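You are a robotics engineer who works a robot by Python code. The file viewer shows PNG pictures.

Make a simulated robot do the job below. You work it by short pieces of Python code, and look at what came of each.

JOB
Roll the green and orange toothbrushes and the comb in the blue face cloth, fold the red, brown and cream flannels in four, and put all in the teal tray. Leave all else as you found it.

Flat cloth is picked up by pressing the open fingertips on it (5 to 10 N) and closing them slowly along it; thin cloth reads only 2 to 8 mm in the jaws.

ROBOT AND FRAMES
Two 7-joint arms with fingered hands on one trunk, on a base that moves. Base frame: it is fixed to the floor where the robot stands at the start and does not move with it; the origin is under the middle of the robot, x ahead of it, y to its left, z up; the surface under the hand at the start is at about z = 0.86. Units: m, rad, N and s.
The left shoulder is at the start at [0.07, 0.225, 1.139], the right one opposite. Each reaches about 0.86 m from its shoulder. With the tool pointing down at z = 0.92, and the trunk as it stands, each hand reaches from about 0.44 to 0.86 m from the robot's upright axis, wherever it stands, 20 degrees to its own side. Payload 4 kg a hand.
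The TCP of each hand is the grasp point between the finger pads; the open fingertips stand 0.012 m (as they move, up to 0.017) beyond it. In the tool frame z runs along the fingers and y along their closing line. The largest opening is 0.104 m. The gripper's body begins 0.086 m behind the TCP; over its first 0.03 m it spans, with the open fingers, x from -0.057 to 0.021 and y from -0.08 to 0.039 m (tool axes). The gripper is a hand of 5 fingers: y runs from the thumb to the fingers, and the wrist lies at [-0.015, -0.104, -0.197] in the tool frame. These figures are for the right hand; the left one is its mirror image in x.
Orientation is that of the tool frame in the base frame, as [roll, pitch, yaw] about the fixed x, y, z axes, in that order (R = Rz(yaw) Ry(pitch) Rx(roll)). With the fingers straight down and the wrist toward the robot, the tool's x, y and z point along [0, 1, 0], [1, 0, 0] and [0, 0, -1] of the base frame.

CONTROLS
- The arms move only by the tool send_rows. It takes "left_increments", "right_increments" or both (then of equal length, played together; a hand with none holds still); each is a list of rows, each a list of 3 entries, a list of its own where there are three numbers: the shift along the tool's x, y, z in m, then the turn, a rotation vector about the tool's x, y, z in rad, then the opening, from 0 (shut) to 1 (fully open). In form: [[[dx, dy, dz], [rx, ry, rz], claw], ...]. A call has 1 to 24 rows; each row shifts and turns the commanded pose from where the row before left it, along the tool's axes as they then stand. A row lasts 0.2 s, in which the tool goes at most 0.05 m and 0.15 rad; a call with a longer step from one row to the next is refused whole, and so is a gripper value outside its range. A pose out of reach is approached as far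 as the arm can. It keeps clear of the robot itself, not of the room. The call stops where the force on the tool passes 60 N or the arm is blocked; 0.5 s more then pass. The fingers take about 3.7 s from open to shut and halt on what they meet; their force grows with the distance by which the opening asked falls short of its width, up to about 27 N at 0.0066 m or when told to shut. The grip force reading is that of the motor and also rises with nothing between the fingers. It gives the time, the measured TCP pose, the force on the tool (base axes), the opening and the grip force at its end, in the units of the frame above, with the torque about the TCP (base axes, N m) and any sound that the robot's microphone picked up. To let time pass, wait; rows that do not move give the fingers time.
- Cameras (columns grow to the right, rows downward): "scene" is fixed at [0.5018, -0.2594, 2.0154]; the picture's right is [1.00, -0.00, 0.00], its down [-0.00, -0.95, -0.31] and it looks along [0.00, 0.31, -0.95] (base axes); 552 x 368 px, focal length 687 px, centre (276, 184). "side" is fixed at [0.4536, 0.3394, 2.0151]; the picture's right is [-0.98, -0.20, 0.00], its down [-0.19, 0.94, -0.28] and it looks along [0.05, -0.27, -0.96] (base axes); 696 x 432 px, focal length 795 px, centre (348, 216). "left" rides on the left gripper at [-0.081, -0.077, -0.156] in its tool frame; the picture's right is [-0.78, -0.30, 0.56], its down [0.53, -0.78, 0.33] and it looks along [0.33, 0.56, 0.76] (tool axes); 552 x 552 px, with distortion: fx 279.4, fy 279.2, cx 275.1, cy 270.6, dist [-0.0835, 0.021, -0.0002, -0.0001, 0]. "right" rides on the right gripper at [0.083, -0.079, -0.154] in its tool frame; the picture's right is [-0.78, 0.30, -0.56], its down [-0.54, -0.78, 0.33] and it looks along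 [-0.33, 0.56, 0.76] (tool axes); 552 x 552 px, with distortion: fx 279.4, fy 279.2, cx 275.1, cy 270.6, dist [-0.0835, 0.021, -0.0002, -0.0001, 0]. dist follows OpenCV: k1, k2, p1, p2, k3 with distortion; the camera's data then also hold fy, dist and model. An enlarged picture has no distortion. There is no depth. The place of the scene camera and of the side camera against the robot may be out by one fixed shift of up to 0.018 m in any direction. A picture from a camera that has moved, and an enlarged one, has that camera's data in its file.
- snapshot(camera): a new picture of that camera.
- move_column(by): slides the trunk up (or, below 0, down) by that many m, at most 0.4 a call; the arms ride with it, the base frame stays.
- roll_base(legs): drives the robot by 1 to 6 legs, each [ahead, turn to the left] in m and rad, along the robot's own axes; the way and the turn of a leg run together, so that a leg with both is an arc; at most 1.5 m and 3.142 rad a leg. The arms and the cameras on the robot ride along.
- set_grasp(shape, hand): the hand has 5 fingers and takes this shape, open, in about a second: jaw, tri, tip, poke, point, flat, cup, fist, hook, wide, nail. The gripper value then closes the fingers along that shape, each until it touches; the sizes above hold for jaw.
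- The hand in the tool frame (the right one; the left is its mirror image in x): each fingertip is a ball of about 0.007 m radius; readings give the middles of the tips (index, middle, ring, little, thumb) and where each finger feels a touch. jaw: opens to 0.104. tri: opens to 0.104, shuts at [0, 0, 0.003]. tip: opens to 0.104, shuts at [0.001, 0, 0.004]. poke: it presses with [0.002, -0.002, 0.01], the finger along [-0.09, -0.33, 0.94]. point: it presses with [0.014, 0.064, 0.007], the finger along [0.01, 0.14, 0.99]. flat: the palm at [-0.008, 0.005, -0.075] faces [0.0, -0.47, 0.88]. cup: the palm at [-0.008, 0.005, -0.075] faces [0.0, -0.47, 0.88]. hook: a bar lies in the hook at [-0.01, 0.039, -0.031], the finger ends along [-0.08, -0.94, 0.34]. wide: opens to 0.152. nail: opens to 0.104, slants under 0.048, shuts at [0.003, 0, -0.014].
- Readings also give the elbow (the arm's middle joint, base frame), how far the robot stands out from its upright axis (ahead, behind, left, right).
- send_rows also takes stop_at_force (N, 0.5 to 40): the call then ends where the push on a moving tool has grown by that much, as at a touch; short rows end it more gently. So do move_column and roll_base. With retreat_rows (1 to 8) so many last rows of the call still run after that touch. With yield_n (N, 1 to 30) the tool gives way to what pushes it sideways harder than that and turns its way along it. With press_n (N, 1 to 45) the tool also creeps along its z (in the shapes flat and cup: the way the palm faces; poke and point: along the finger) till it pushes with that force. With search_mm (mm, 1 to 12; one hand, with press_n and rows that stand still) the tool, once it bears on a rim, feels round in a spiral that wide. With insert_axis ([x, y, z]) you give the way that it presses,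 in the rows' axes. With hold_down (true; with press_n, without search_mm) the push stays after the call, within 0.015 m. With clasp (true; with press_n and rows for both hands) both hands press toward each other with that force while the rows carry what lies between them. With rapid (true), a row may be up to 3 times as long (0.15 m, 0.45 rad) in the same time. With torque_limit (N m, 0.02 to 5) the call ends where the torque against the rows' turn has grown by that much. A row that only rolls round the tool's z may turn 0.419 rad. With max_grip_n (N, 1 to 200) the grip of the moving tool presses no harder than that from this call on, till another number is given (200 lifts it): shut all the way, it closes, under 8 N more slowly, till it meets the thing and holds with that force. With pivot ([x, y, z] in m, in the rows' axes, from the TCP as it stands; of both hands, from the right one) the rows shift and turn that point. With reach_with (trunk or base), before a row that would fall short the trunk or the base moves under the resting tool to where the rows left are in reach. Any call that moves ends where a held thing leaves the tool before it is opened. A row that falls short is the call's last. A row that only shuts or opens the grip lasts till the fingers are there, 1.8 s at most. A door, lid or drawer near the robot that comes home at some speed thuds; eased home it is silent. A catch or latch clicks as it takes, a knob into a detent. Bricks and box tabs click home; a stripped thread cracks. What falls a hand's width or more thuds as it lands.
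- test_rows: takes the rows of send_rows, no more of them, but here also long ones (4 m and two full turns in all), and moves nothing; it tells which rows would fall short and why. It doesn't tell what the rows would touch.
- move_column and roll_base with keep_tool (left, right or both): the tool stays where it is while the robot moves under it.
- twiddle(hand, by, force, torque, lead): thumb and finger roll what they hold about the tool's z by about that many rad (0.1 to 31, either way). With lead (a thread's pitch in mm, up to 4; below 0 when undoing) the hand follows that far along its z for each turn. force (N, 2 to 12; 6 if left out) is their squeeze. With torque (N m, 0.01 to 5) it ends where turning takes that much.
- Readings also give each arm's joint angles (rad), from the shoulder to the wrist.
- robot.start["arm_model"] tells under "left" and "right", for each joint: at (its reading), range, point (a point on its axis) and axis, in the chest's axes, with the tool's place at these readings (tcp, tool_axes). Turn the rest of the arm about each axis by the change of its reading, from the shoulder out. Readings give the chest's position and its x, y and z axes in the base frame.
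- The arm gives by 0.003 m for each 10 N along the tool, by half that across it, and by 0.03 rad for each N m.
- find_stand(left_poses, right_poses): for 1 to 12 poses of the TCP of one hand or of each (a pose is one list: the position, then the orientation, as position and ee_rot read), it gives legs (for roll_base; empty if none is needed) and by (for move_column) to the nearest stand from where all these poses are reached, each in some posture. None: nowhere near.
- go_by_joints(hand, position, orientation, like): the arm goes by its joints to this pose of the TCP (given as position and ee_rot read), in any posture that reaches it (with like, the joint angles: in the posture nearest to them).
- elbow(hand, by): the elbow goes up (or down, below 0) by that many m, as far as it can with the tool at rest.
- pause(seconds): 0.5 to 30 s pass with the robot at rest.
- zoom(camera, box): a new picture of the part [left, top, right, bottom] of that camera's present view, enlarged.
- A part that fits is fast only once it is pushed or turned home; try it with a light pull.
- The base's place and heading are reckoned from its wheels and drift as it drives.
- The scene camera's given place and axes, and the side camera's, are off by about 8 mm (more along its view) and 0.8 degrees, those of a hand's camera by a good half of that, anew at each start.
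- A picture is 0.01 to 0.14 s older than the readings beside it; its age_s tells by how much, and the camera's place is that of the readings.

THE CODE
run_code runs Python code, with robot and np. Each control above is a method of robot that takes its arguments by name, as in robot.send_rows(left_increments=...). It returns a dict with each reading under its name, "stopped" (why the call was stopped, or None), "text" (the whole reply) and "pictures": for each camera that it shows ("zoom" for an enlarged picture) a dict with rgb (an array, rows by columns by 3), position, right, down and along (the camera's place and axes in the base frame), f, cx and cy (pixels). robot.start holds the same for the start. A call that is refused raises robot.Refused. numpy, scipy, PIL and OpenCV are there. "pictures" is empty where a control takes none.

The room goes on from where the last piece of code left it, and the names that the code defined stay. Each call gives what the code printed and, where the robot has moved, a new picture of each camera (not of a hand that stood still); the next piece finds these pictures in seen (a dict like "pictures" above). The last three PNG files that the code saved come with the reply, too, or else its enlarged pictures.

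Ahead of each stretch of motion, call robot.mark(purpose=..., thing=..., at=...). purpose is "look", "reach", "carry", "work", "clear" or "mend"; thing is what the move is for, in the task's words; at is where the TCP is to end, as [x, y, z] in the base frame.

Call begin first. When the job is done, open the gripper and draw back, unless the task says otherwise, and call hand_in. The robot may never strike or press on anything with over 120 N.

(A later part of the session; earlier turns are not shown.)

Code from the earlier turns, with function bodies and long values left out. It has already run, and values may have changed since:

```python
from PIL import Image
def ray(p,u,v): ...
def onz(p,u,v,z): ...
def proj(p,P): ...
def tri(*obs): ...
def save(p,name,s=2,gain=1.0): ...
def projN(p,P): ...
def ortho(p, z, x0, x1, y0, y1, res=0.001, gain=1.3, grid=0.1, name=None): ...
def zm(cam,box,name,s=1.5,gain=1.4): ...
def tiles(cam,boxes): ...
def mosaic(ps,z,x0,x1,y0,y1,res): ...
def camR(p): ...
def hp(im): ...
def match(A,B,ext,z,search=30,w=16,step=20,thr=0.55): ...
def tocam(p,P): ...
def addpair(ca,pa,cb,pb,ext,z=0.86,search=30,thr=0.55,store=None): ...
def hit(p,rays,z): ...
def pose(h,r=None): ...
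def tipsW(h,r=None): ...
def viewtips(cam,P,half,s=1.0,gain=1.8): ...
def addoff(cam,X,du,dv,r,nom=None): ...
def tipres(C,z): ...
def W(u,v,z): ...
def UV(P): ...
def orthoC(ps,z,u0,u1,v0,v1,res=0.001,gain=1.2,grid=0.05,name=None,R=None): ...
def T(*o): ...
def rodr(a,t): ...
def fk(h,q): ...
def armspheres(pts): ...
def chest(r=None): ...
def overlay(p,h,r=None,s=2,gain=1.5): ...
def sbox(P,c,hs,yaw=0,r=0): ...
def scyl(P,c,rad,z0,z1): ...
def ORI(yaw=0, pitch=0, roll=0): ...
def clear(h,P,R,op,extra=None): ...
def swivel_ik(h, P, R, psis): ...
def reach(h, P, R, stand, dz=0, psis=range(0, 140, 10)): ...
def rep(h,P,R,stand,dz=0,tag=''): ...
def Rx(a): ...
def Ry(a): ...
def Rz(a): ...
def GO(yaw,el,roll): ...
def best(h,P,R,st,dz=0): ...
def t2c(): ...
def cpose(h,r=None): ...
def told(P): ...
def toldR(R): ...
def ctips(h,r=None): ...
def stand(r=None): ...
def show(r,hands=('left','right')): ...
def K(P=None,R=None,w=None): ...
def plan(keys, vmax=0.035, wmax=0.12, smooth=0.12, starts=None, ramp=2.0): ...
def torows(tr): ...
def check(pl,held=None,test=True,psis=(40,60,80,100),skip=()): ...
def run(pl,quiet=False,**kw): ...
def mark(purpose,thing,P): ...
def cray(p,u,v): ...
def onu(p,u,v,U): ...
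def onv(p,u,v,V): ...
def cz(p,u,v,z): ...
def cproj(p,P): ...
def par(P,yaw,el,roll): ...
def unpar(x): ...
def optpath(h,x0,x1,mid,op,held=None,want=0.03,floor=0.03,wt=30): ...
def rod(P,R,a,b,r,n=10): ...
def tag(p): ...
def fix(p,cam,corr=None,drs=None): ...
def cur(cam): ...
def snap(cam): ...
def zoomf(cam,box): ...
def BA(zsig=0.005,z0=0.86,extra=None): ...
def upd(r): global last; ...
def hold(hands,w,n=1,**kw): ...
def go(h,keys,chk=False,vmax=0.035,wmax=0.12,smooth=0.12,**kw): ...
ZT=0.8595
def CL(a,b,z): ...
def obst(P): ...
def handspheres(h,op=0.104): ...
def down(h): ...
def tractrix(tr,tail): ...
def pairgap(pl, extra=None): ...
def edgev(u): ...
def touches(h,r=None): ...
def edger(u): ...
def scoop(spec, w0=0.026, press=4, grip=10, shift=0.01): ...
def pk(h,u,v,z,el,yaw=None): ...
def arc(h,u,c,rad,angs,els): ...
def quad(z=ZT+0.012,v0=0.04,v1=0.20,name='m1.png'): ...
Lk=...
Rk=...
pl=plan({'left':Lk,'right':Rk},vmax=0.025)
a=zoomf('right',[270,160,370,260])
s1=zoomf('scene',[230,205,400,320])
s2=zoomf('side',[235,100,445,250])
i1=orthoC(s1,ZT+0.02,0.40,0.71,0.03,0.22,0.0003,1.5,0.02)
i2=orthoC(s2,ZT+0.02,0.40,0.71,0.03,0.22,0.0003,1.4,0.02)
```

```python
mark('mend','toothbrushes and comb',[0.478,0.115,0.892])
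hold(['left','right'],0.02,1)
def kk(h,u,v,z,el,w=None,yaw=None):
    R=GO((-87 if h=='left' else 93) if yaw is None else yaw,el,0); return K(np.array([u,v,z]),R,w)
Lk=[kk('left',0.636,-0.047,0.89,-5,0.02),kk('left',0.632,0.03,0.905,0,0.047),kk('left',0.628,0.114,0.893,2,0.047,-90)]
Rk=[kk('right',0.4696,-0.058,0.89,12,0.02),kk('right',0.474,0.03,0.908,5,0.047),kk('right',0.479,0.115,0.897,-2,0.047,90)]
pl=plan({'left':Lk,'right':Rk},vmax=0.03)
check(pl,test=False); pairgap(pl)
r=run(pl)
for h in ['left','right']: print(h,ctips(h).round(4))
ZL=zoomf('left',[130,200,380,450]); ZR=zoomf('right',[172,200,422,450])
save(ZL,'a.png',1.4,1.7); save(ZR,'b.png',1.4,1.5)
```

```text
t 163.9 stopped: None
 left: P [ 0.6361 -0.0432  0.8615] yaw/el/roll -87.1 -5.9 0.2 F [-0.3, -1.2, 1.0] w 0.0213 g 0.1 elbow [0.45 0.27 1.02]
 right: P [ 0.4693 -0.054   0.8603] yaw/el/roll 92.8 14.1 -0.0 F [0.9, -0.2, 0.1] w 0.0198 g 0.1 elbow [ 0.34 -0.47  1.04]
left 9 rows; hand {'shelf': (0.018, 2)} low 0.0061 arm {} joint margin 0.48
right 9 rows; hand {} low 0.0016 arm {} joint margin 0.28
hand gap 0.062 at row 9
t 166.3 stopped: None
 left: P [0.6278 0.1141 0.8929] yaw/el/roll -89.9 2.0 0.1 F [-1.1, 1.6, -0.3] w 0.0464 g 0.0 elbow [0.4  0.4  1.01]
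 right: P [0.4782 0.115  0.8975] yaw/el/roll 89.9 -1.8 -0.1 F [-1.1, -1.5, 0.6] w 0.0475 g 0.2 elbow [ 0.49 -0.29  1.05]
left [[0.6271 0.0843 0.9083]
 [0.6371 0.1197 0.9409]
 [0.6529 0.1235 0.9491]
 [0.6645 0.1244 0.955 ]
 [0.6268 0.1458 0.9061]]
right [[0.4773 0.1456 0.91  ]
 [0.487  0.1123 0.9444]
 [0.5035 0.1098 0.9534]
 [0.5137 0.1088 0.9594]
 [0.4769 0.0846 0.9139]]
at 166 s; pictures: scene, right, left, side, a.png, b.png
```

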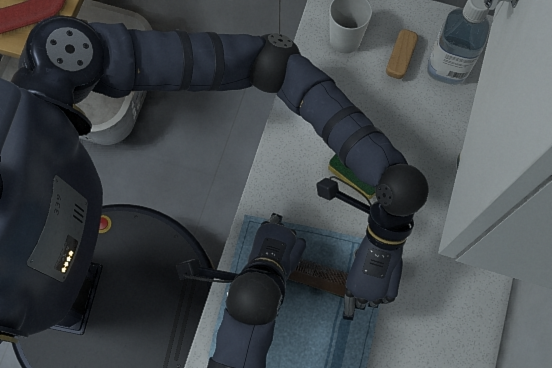

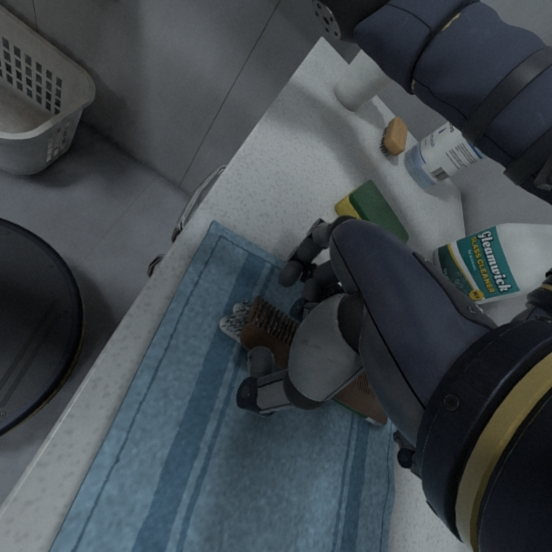

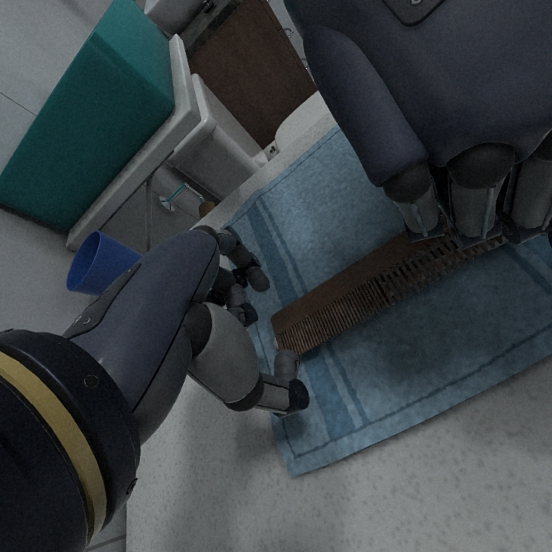

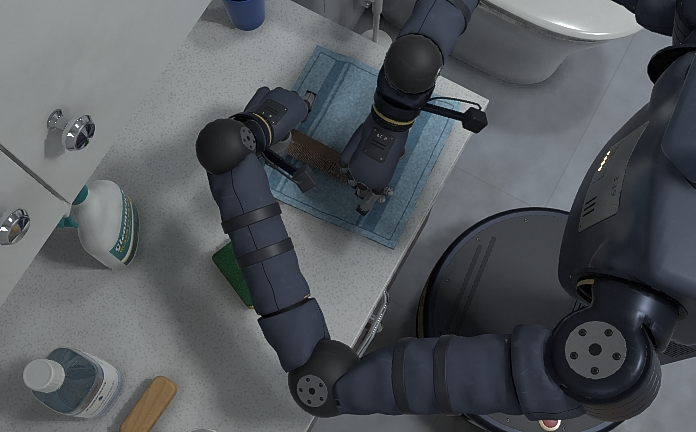

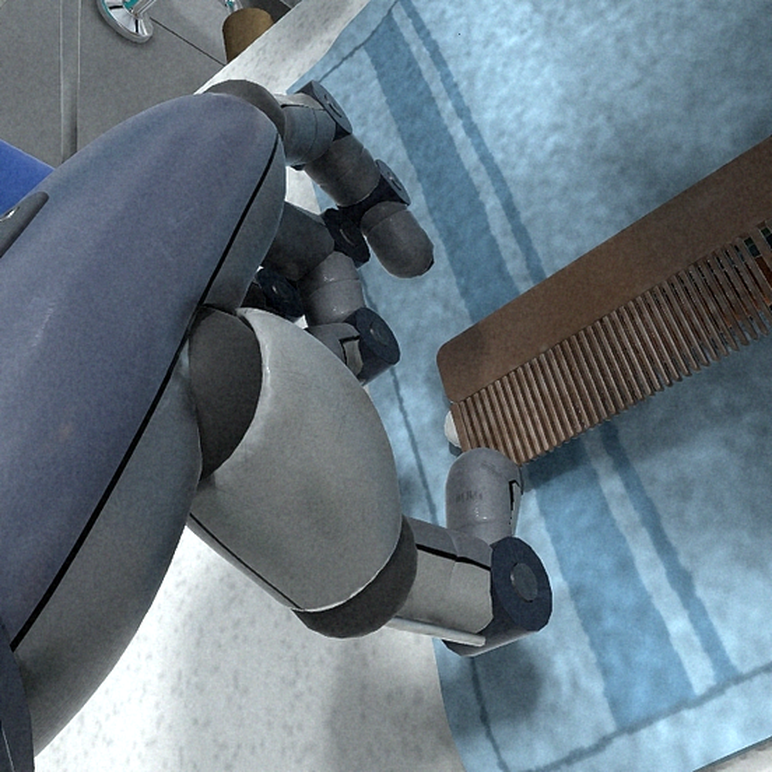

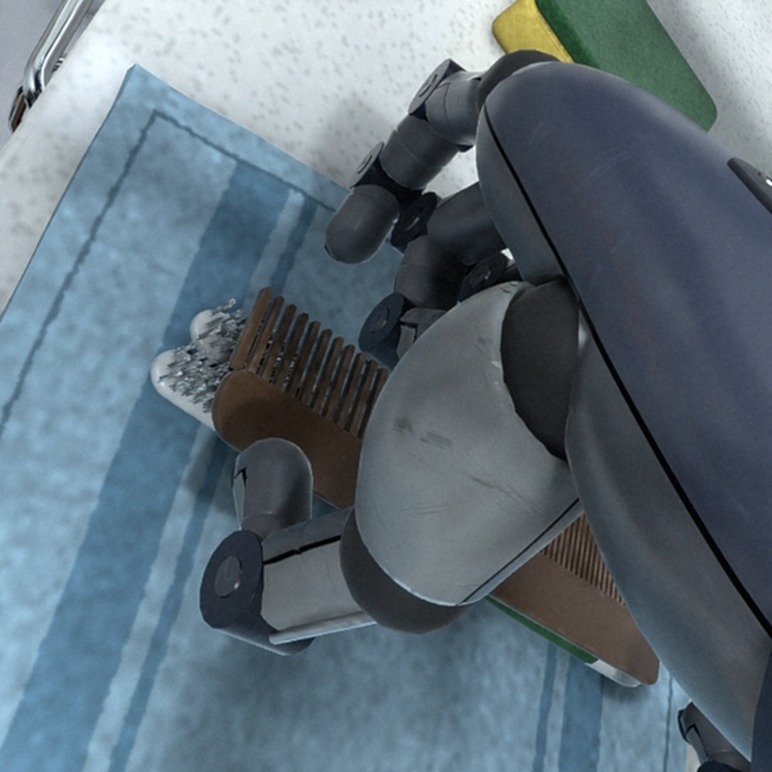

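```python
s=1.4
for z in (0.876,0.879): print(z,'far spine edge',cz(ZL,480/s,321/s,z).round(4),'teeth tips',cz(ZL,545/s,450/s,z).round(4), 'far end',cz(ZL,452/s,402/s,z).round(4))
for z in (0.882,0.885): print(z,'near spine edge',cz(ZR,232/s,447/s,z).round(4),'teeth tips',cz(ZR,278/s,297/s,z).round(4))
print('head R',cz(ZR,185/s,412/s,0.866).round(4),cz(ZR,152/s,370/s,0.866).round(4),'head L tip',cz(ZR,193/s,320/s,0.866).round(4))
print('green far',cz(ZR,560/s,643/s,0.869).round(4),cz(ZR,610/s,676/s,0.869).round(4))
print('left edge near',cz(ZR,135/s,66/s,0.863).round(4),cz(ZR,255/s,136/s,0.863).round(4),'far',cz(ZL,620/s,715/s,0.863).round(4))
```

```text
0.876 far spine edge [0.6294 0.0936 0.876 ] teeth tips [0.6242 0.1334 0.876 ] far end [0.6449 0.1102 0.876 ]
0.879 far spine edge [0.628  0.0953 0.879 ] teeth tips [0.6229 0.1345 0.879 ] far end [0.6432 0.1117 0.879 ]
0.882 near spine edge [0.4808 0.0963 0.882 ] teeth tips [0.4775 0.137  0.882 ]
0.885 near spine edge [0.4795 0.0954 0.885 ] teeth tips [0.4762 0.1354 0.885 ]
head R [0.4721 0.1034 0.866 ] [0.4595 0.1087 0.866 ] head L tip [0.4639 0.126  0.866 ]
green far [0.6112 0.0955 0.869 ] [0.6345 0.0937 0.869 ]
left edge near [0.417  0.1858 0.863 ] [0.4583 0.1901 0.863 ] far [0.6345 0.1885 0.863 ]
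at 166 s; pictures: none, as the robot has not moved
```

```python
mark('mend','toothbrushes and comb',[0.479,0.1155,0.861])
pl=plan({'left':[kk('left',0.627,0.1142,0.8605,2,0.047,-90)],'right':[kk('right',0.479,0.1158,0.8608,-2,0.047,90)]},vmax=0.012)
r=run(pl,quiet=True,stop_at_force=7); print(r['stopped'])
r=hold(['left','right'],[0.04,0.034,0.028,0.024,0.024],max_grip_n=3)
for h in ['left','right']: touches(h); print(h,ctips(h)[[0,4]].round(4))
ZL=zoomf('left',[130,200,380,450]); ZR=zoomf('right',[172,200,422,450])
save(ZL,'a.png',1.4,1.7); save(ZR,'b.png',1.4,1.5)
```

```text
None
t 171.8 stopped: None
 left: P [0.6267 0.114  0.8604] yaw/el/roll -89.9 2.0 0.1 F [-1.9, -0.7, 1.4] w 0.0304 g 2.5 elbow [0.39 0.4  1.  ]
 right: P [0.479  0.1162 0.8608] yaw/el/roll 90.3 -2.1 -0.1 F [0.9, -1.3, 2.1] w 0.0232 g 0.1 elbow [ 0.48 -0.29  1.03]
  left_touch [[-0.0026, 0.0214, -0.0193], [0.0117, 0.0226, -0.0231], None, None, [-0.0016, -0.0166, -0.0166]]
  right_touch [[0.0017, 0.0166, -0.0191], [-0.0083, 0.0014, -0.0236], None, None, None]
    left I [0.6241 0.0933 0.8804]
    left M [0.6384 0.0923 0.8843]
    left T [0.625  0.1312 0.8764]
left [[0.6247 0.0923 0.8754]
 [0.6248 0.1377 0.8743]]
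    right I [0.4772 0.1335 0.8793]
    right M [0.4873 0.1185 0.8843]
right [[0.4763 0.1357 0.8727]
 [0.4762 0.0974 0.8766]]
at 172 s; pictures: scene, right, left, side, a.png, b.png
```

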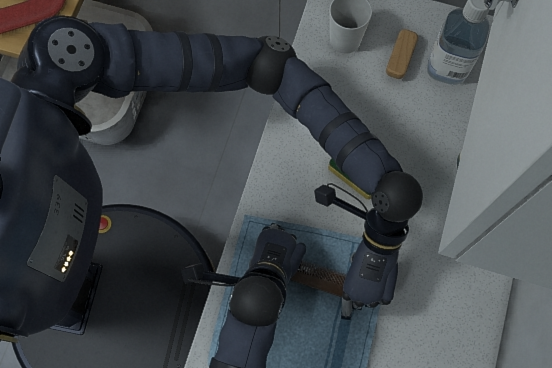

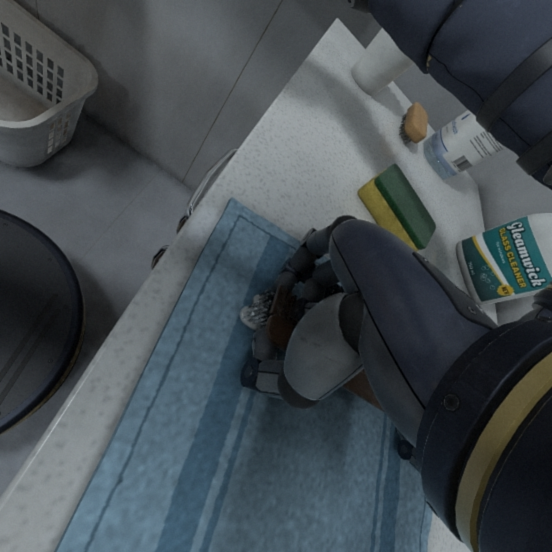

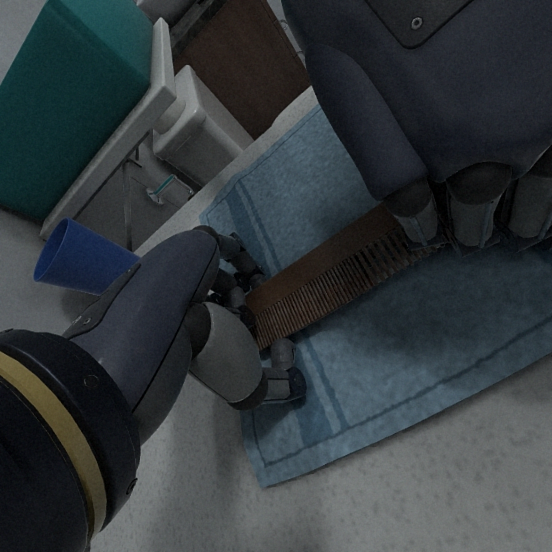

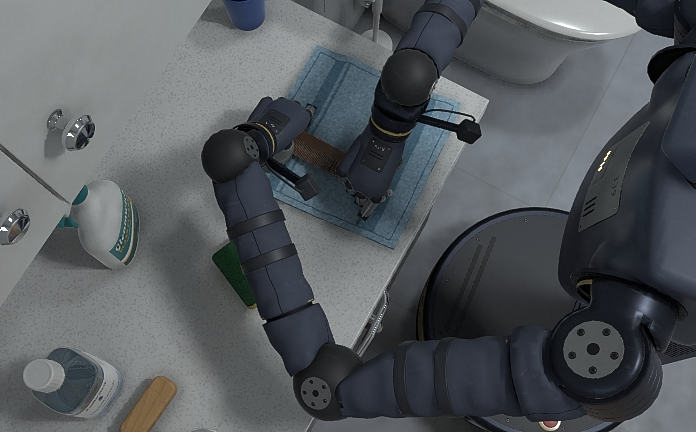

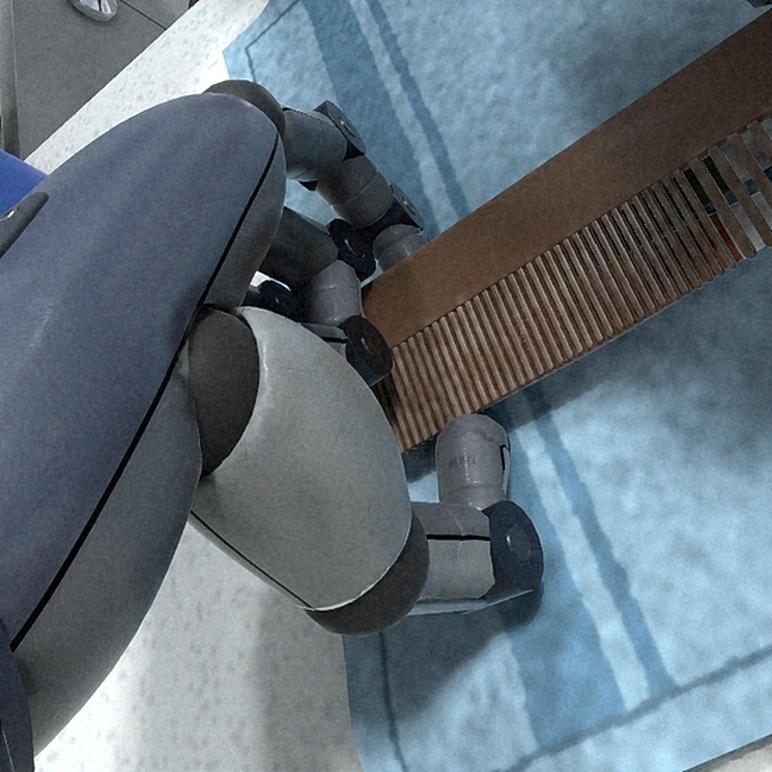

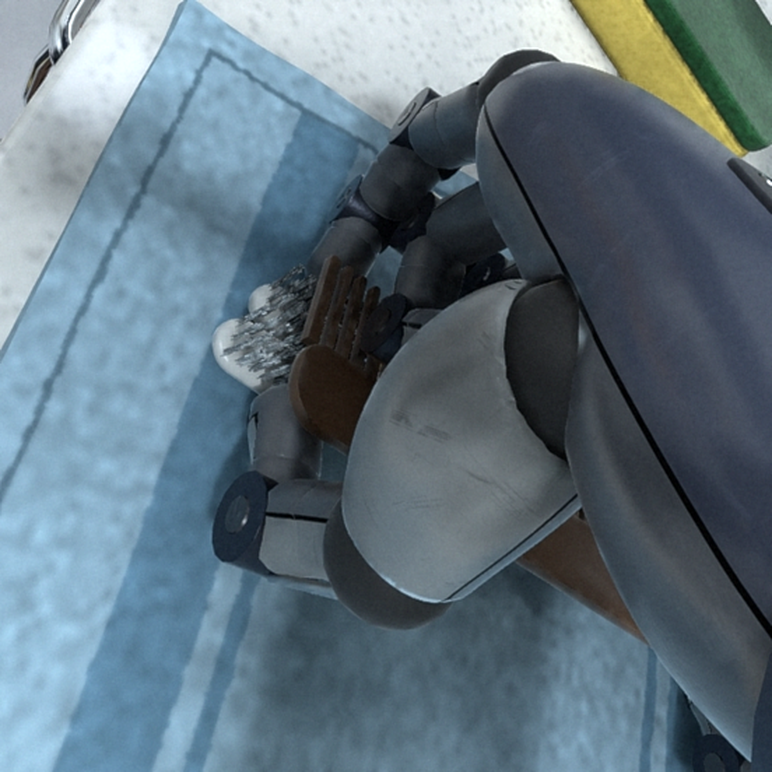

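```python
mark('mend','toothbrushes and comb',[0.480,0.078,0.863])
Lk=[kk('left',0.627,0.113,0.8625,2,None,-90),kk('left',0.6272,0.084,0.8625,2,None,-87)]
Rk=[kk('right',0.479,0.115,0.8632,-2,None,90),kk('right',0.480,0.0785,0.8632,-2,None,93)]
pl=plan({'left':Lk,'right':Rk},vmax=0.006,smooth=0.06)
r=run(pl)
for h in ['left','right']: touches(h)
ZL=zoomf('left',[130,200,380,450]); ZR=zoomf('right',[172,200,422,450])
save(ZL,'a.png',1.4,1.7); save(ZR,'b.png',1.4,1.5)
s1=zoomf('scene',[220,205,410,335]); s2=zoomf('side',[235,60,465,250])
i1=orthoC(s1,ZT+0.008,0.40,0.71,-0.08,0.22,0.0005,1.5,0.02)
i2=orthoC(s2,ZT+0.008,0.40,0.71,-0.08,0.22,0.0005,1.4,0.02)
Image.fromarray(np.hstack([i1,i2])).save('c.png')
```

```text
t 174.0 stopped: None
 left: P [0.627  0.0844 0.8625] yaw/el/roll -87.4 2.0 -0.3 F [0.1, 0.2, 0.6] w 0.0304 g 3.1 elbow [0.4  0.39 0.99]
 right: P [0.4797 0.0784 0.8632] yaw/el/roll 92.8 -2.3 0.3 F [1.5, 0.2, 1.3] w 0.0236 g 0.1 elbow [ 0.47 -0.33  1.03]
  left_touch [[-0.0014, 0.0234, -0.0199], [0.0106, 0.0225, -0.0237], None, None, [-0.0022, -0.0173, -0.0157]]
  right_touch [[0.0019, 0.0142, -0.0164], [-0.0097, 0.0019, -0.0231], None, None, [0.0013, -0.0242, -0.0233]]
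    left I [0.6268 0.0617 0.8832]
    left M [0.6387 0.0632 0.8869]
    left T [0.6241 0.1021 0.8776]
    right I [0.4771 0.0932 0.879 ]
    right M [0.4893 0.0817 0.8862]
    right T [0.4796 0.0551 0.8875]
at 174 s; pictures: scene, right, left, side, a.png, b.png, c.png
```

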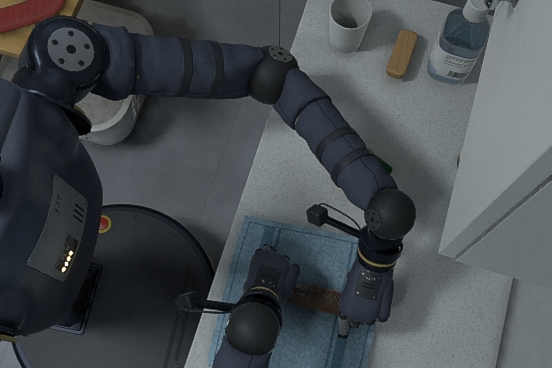

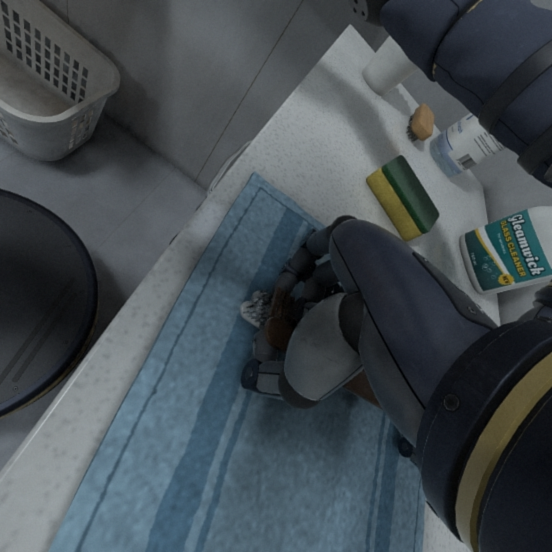

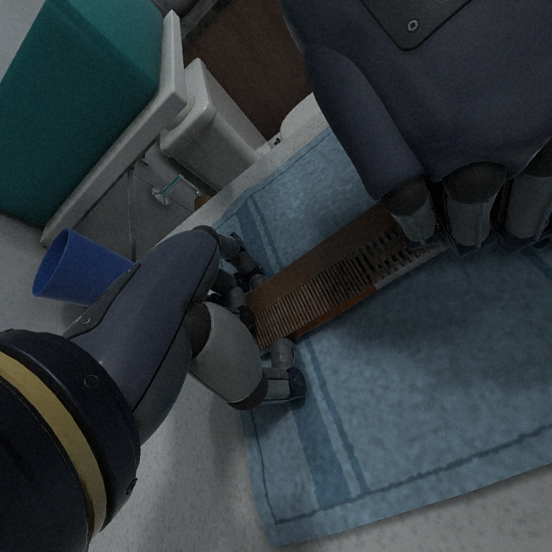

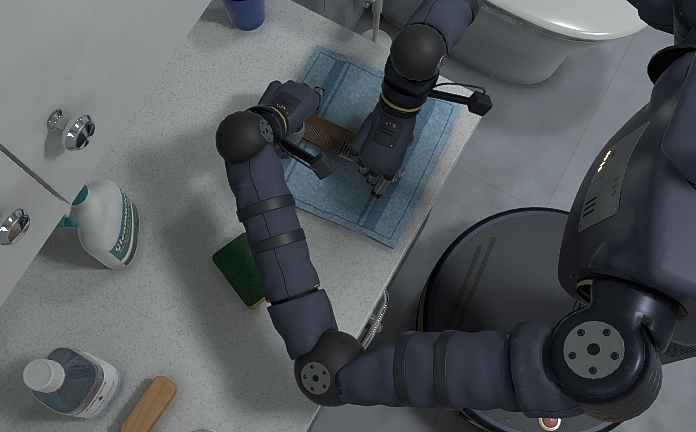

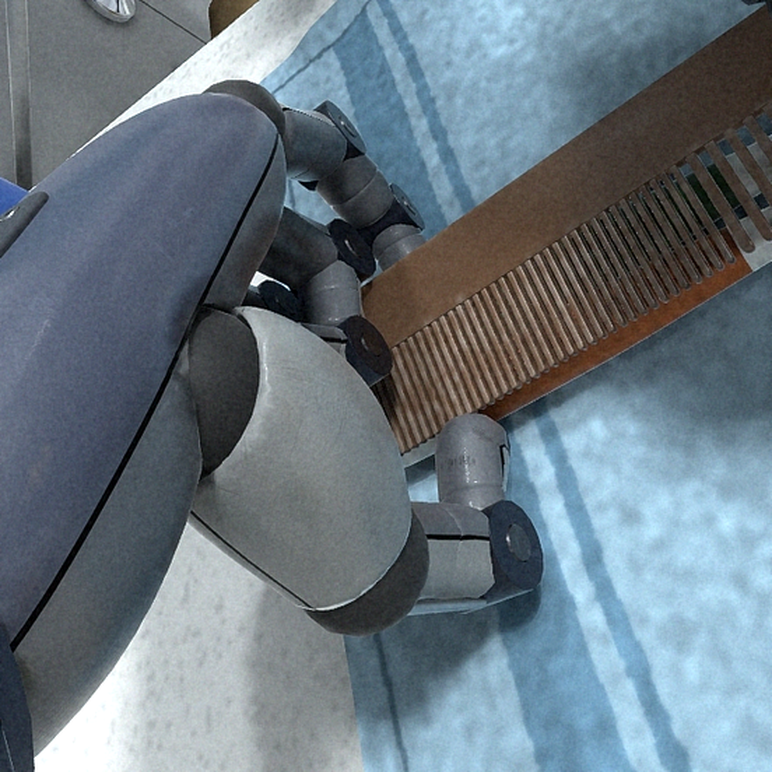

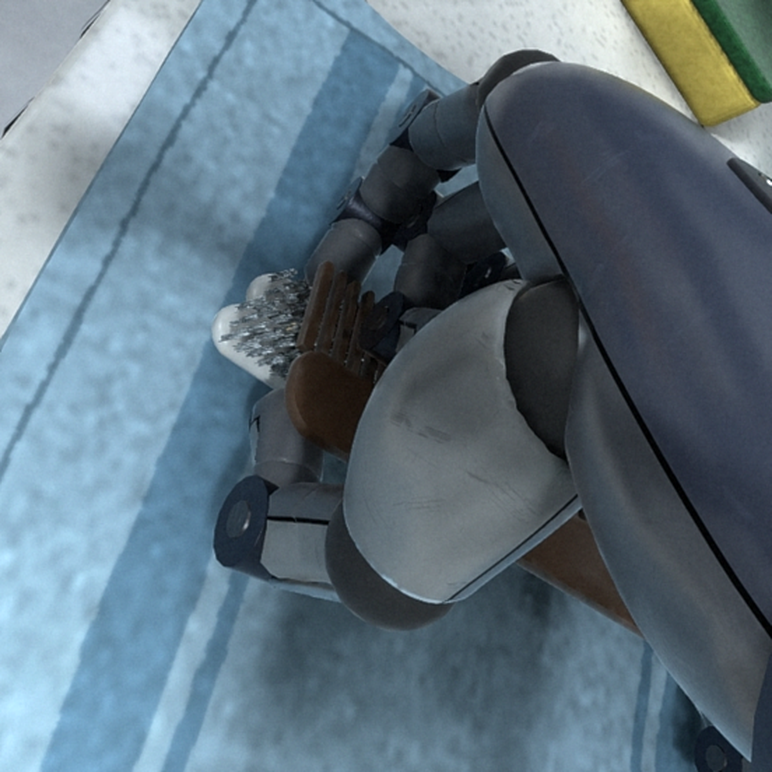

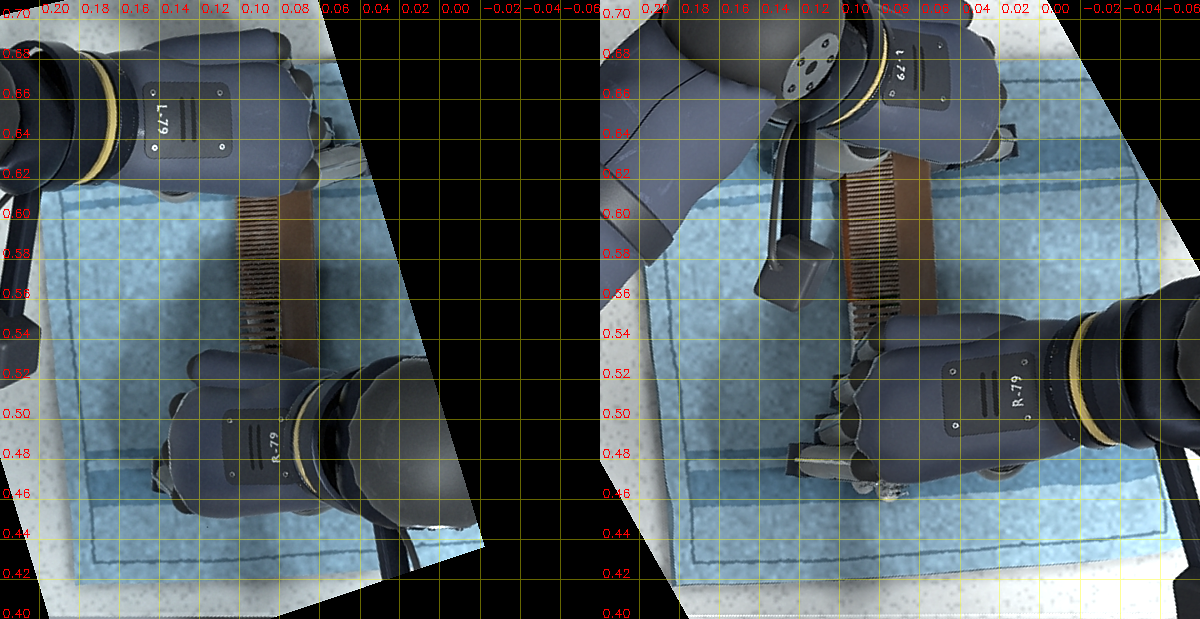

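```python
Lk=[kk('left',0.6268,0.0955,0.862,2,None,-86.5),kk('left',0.6268,0.0955,0.8605,2,None,-86.5)]
Rk=[kk('right',0.4797,0.082,0.8632,-2,None,93.5),kk('right',0.4797,0.082,0.862,-2,None,93.5)]
pl=plan({'left':Lk,'right':Rk},vmax=0.006,smooth=0.06)
r=run(pl,quiet=True)
r=hold(['left','right'],[0.034,0.04,0.047])
ZL=zoomf('left',[130,200,380,450]); ZR=zoomf('right',[172,200,422,450])
save(ZL,'a.png',1.4,1.7); save(ZR,'b.png',1.4,1.5)
for h in ['left','right']: touches(h)
```

```text
t 177.1 stopped: None
 left: P [0.6265 0.095  0.8601] yaw/el/roll -86.4 2.0 -0.2 F [0.5, -1.8, -0.1] w 0.0464 g 0.0 elbow [0.4  0.4  0.99]
 right: P [0.4804 0.0819 0.8613] yaw/el/roll 93.8 -1.8 -0.2 F [0.4, -0.9, 0.9] w 0.0467 g 0.1 elbow [ 0.47 -0.32  1.03]
  right_touch [None, [-0.0085, 0.0023, -0.0227], None, None, None]
    right M [0.4887 0.0855 0.8839]
at 177 s; pictures: scene, right, left, side, a.png, b.png
```

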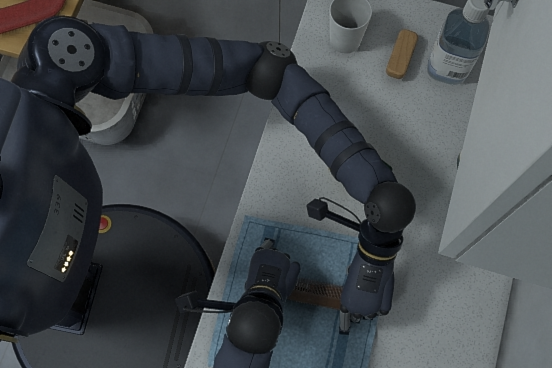

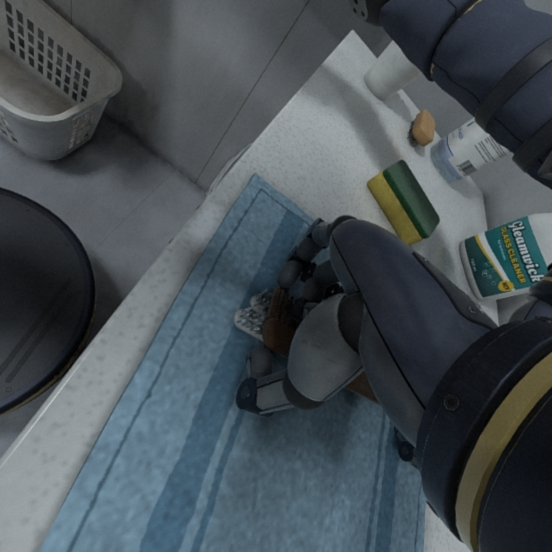

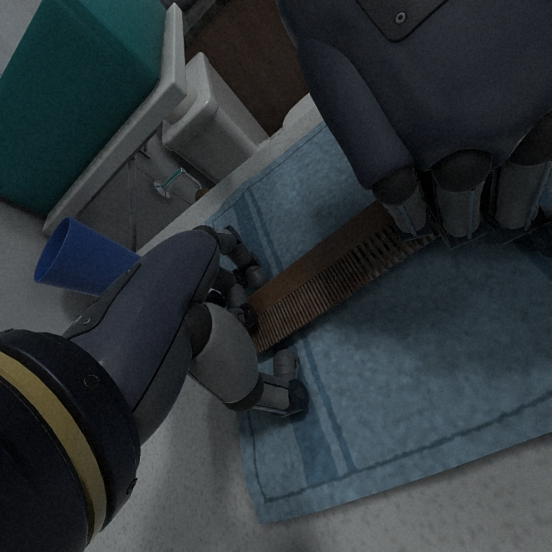

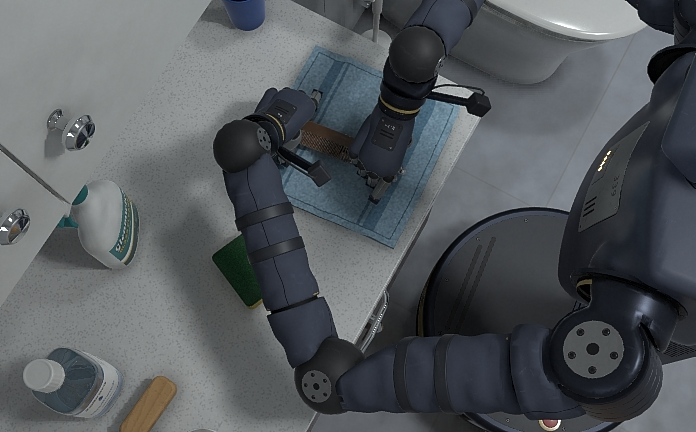

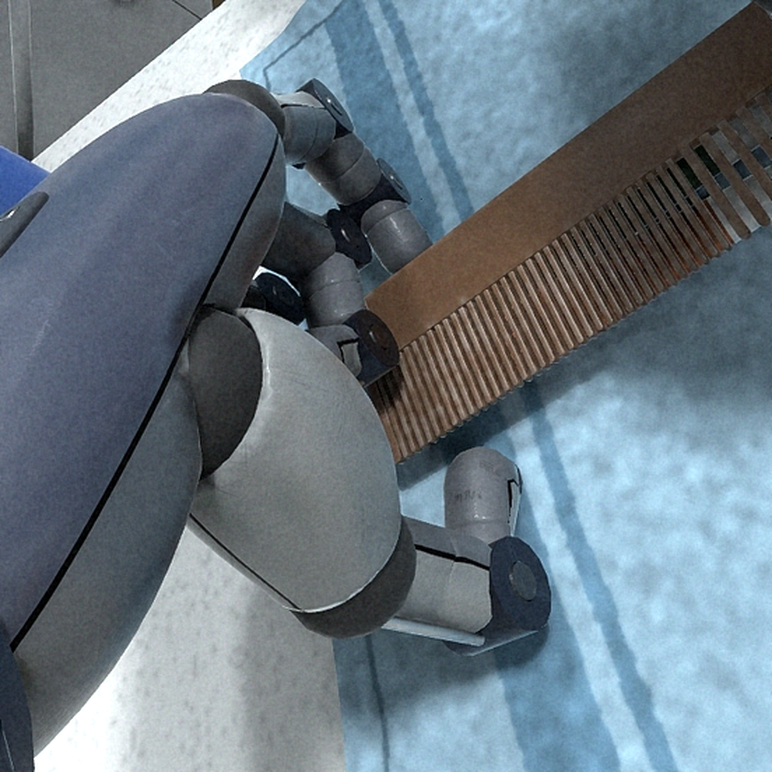

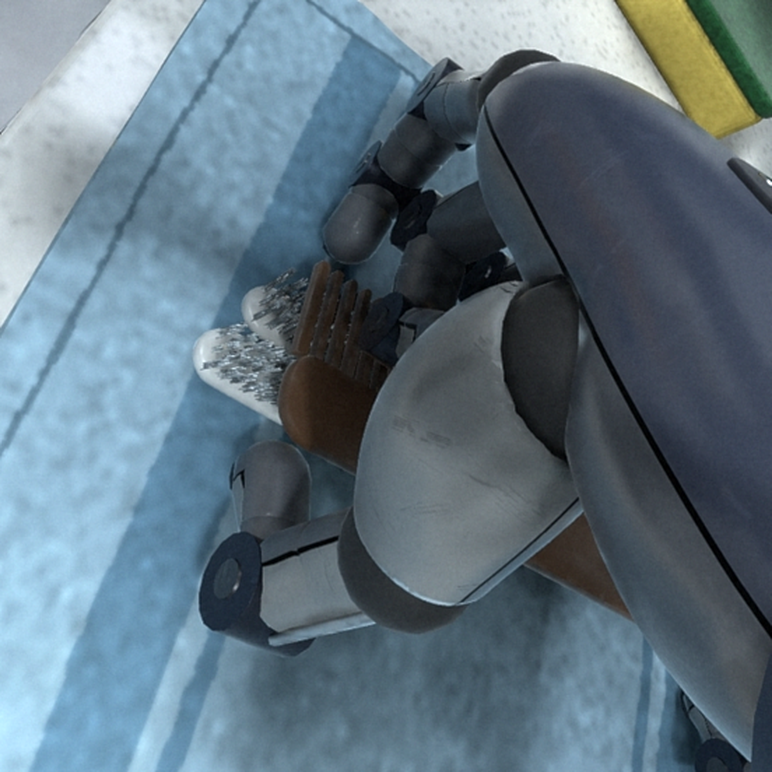

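```python
s=1.4
print('far spine',cz(ZL,430/s,246/s,0.878).round(4),'teeth',cz(ZL,470/s,416/s,0.878).round(4))
print('near spine',cz(ZR,300/s,447/s,0.882).round(4),'teeth',cz(ZR,335/s,268/s,0.883).round(4))
for h in ['left','right']: print(h,ctips(h)[[0,4]].round(4))
```

```text
far spine [0.6195 0.0696 0.878 ] teeth [0.6202 0.1128 0.878 ]
near spine [0.4825 0.0587 0.882 ] teeth [0.4731 0.0974 0.883 ]
left [[0.6277 0.0659 0.8749]
 [0.6246 0.1273 0.8743]]
right [[0.4775 0.1122 0.8743]
 [0.4811 0.0514 0.8767]]
at 177 s; pictures: none, as the robot has not moved
```

```python
mark('reach','blue face cloth',[0.458,0.186,0.878])
Lk=[kk('left',0.6268,0.0905,0.8605,2,0.047,-86.5),kk('left',0.6268,0.0905,0.885,2,0.047,-86.5),kk('left',0.629,0.13,0.897,4,0.047,-86.5),kk('left',0.632,0.196,0.878,6,0.026,-86.5)]
Rk=[kk('right',0.4804,0.078,0.8615,-2,0.047,93.5),kk('right',0.4804,0.078,0.889,-2,0.047,93.5),kk('right',0.472,0.12,0.901,-4,0.047,93.5),kk('right',0.460,0.186,0.878,-6,0.026,93.5)]
p1=plan({'left':Lk[:1],'right':Rk[:1]},vmax=0.01,ramp=0.5)
p2=plan({'left':Lk[1:],'right':Rk[1:]},vmax=0.02,smooth=0.07,starts={h:p1[h][-1] for h in p1})
pl={h:p1[h]+p2[h][1:] for h in p1}
check(pl,test=False); pairgap(pl)
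r=run(pl)
ZL=zoomf('left',[100,150,450,500]); ZR=zoomf('right',[102,150,452,500])
save(ZL,'a.png',1.4,1.7); save(ZR,'b.png',1.4,1.5)
quad(ZT+0.003,0.03,0.23,'c.png')
```

```text
left 11 rows; hand {'sponge': (0.019, 11)} low 0.0060 arm {} joint margin 0.85
right 11 rows; hand {} low 0.0068 arm {} joint margin 0.47
hand gap 0.064 at row 4
t 179.8 stopped: None
 left: P [0.6318 0.1961 0.8778] yaw/el/roll -86.3 6.2 0.3 F [-1.1, 0.4, 1.5] w 0.0262 g 0.1 elbow [0.36 0.45 1.  ]
 right: P [0.4594 0.186  0.8779] yaw/el/roll 93.5 -5.9 0.1 F [0.8, -0.9, 0.0] w 0.0251 g 0.0 elbow [ 0.5  -0.2   1.05]
at 180 s; pictures: scene, right, left, side, a.png, b.png, c.png
```

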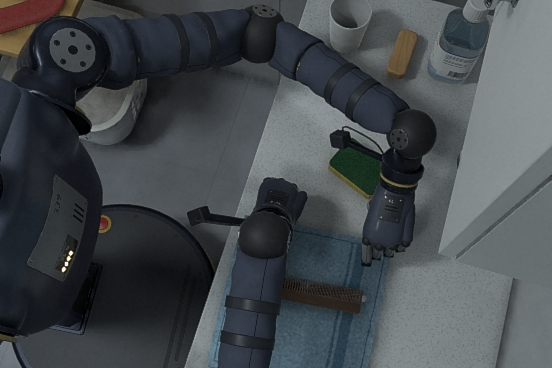

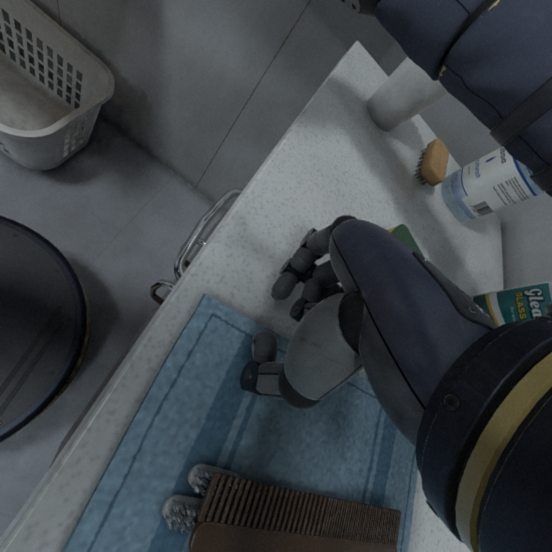

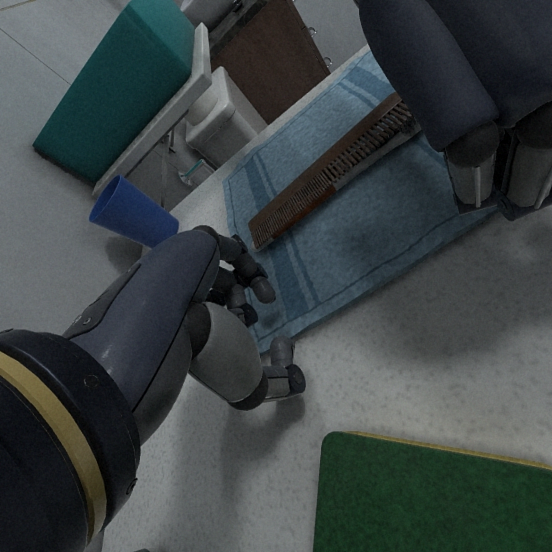

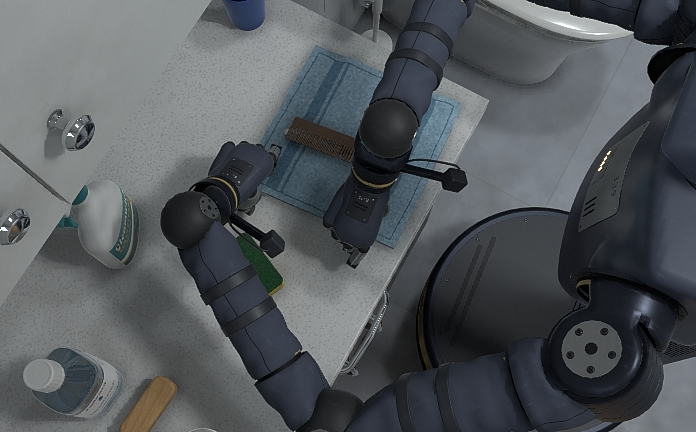

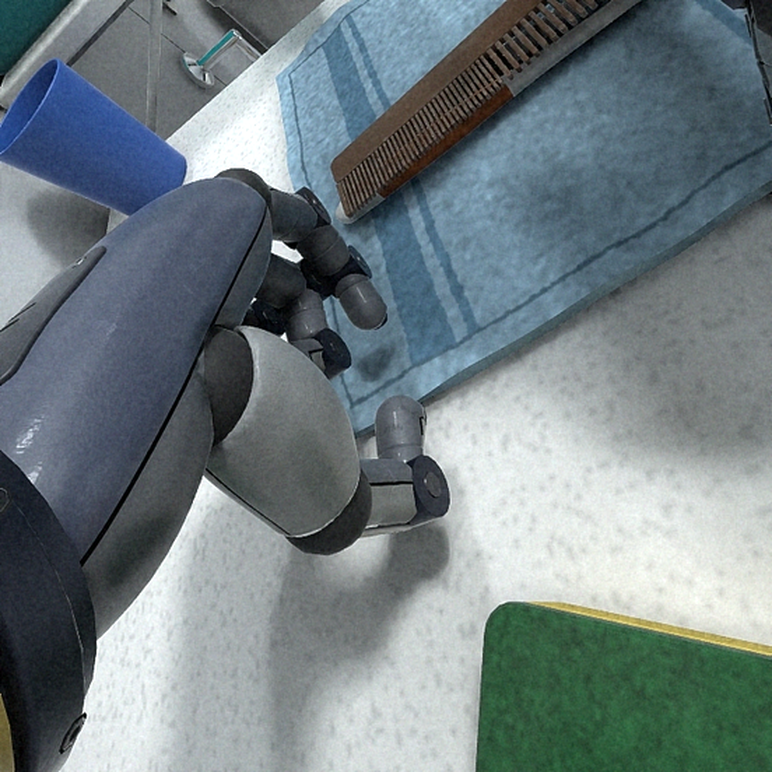

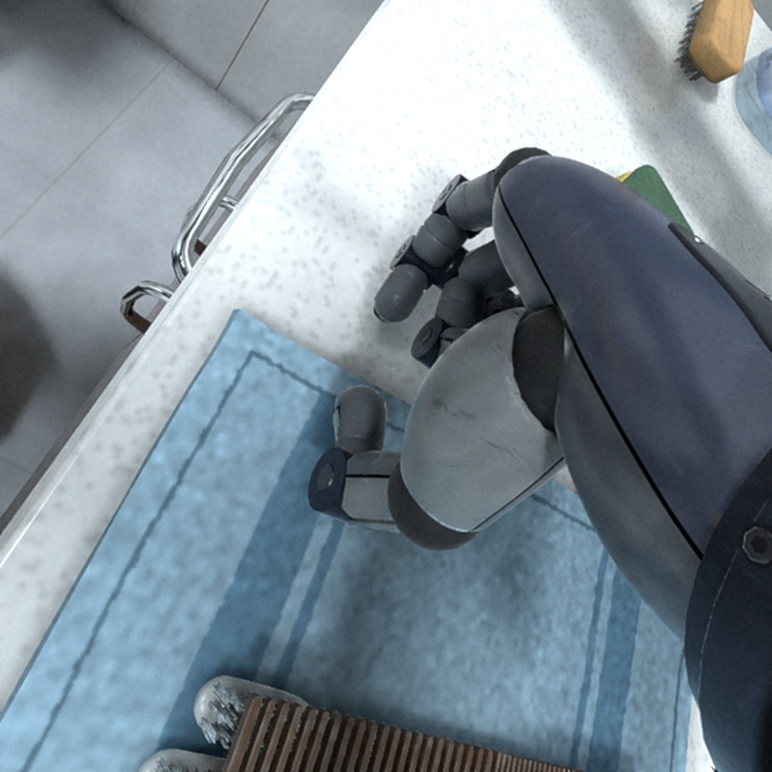

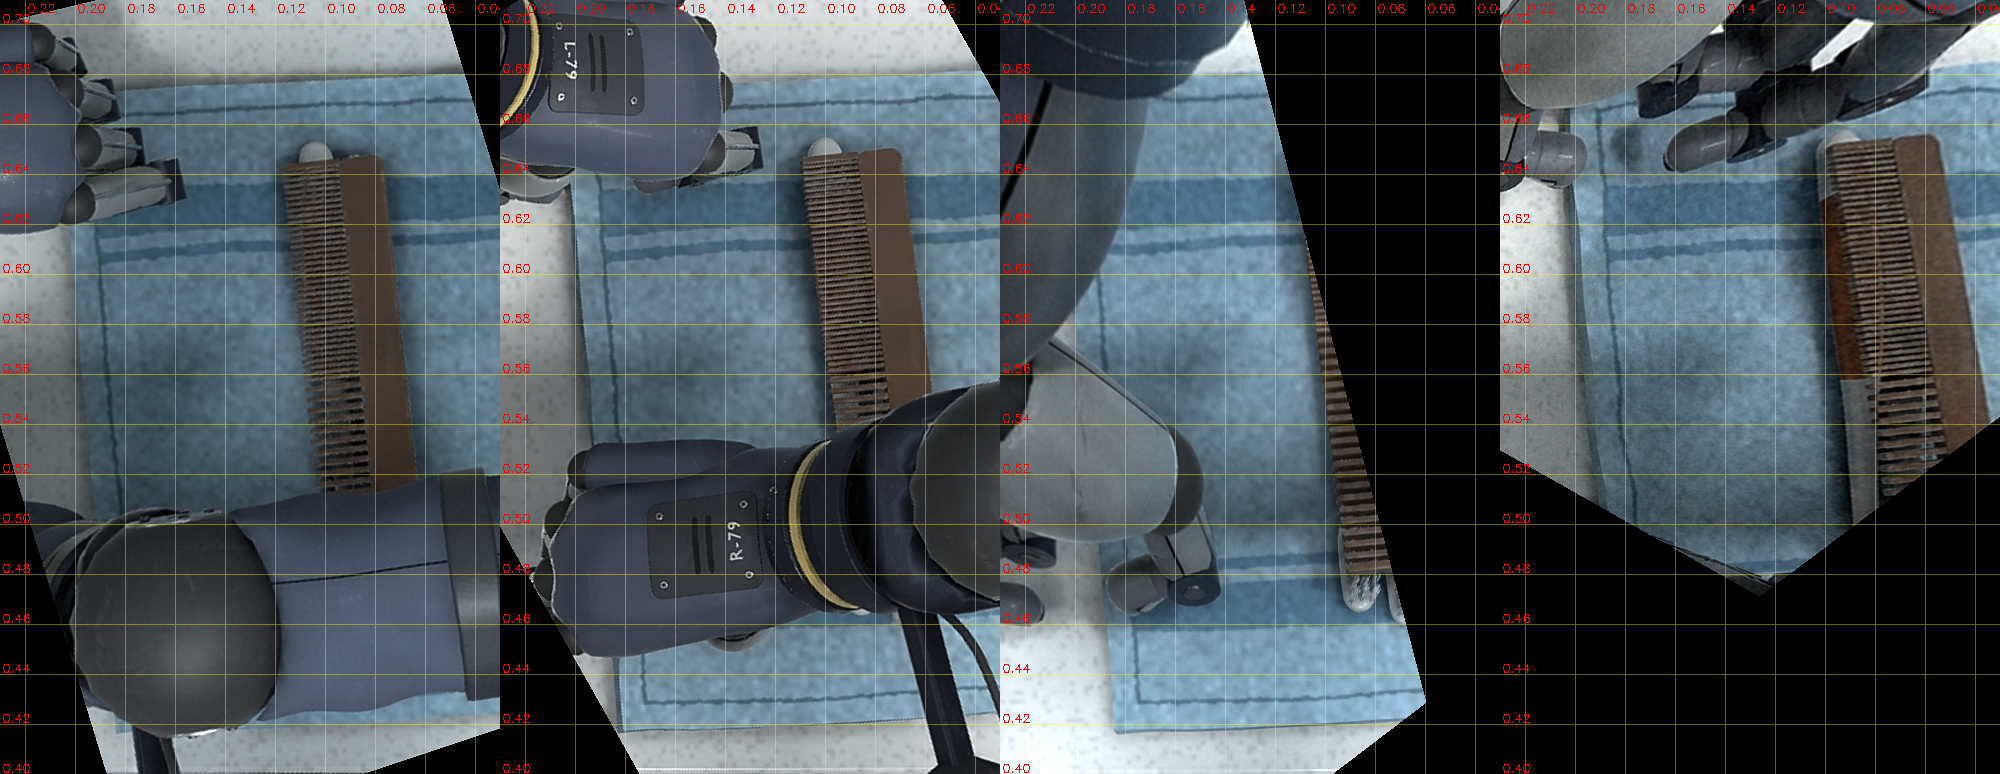

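```python
mark('reach','blue face cloth',[0.460,0.185,0.856])
inw=np.array([0.063,-0.998,0])
r=scoop({'left':(np.array([0.632,0.1967,0.856]),GO(-86.5,6,0),inw),'right':(np.array([0.460,0.1848,0.856]),GO(93.5,-6,0),inw)})
ZL=zoomf('left',[130,200,380,450]); ZR=zoomf('right',[172,200,422,450])
save(ZL,'a.png',1.2,1.7); save(ZR,'b.png',1.2,1.5)
```

```text
t 184.3 stopped: None
 left: P [0.6318 0.1855 0.8543] yaw/el/roll -86.3 6.3 -0.1 F [-0.8, 0.1, 5.3] w 0.003 g 10.0 elbow [0.36 0.44 0.99]
 right: P [0.46   0.175  0.8536] yaw/el/roll 93.4 -5.8 0.1 F [0.1, 1.1, 4.7] w 0.0053 g 10.2 elbow [ 0.5  -0.22  1.03]
at 184 s; pictures: scene, right, left, side, a.png, b.png
```

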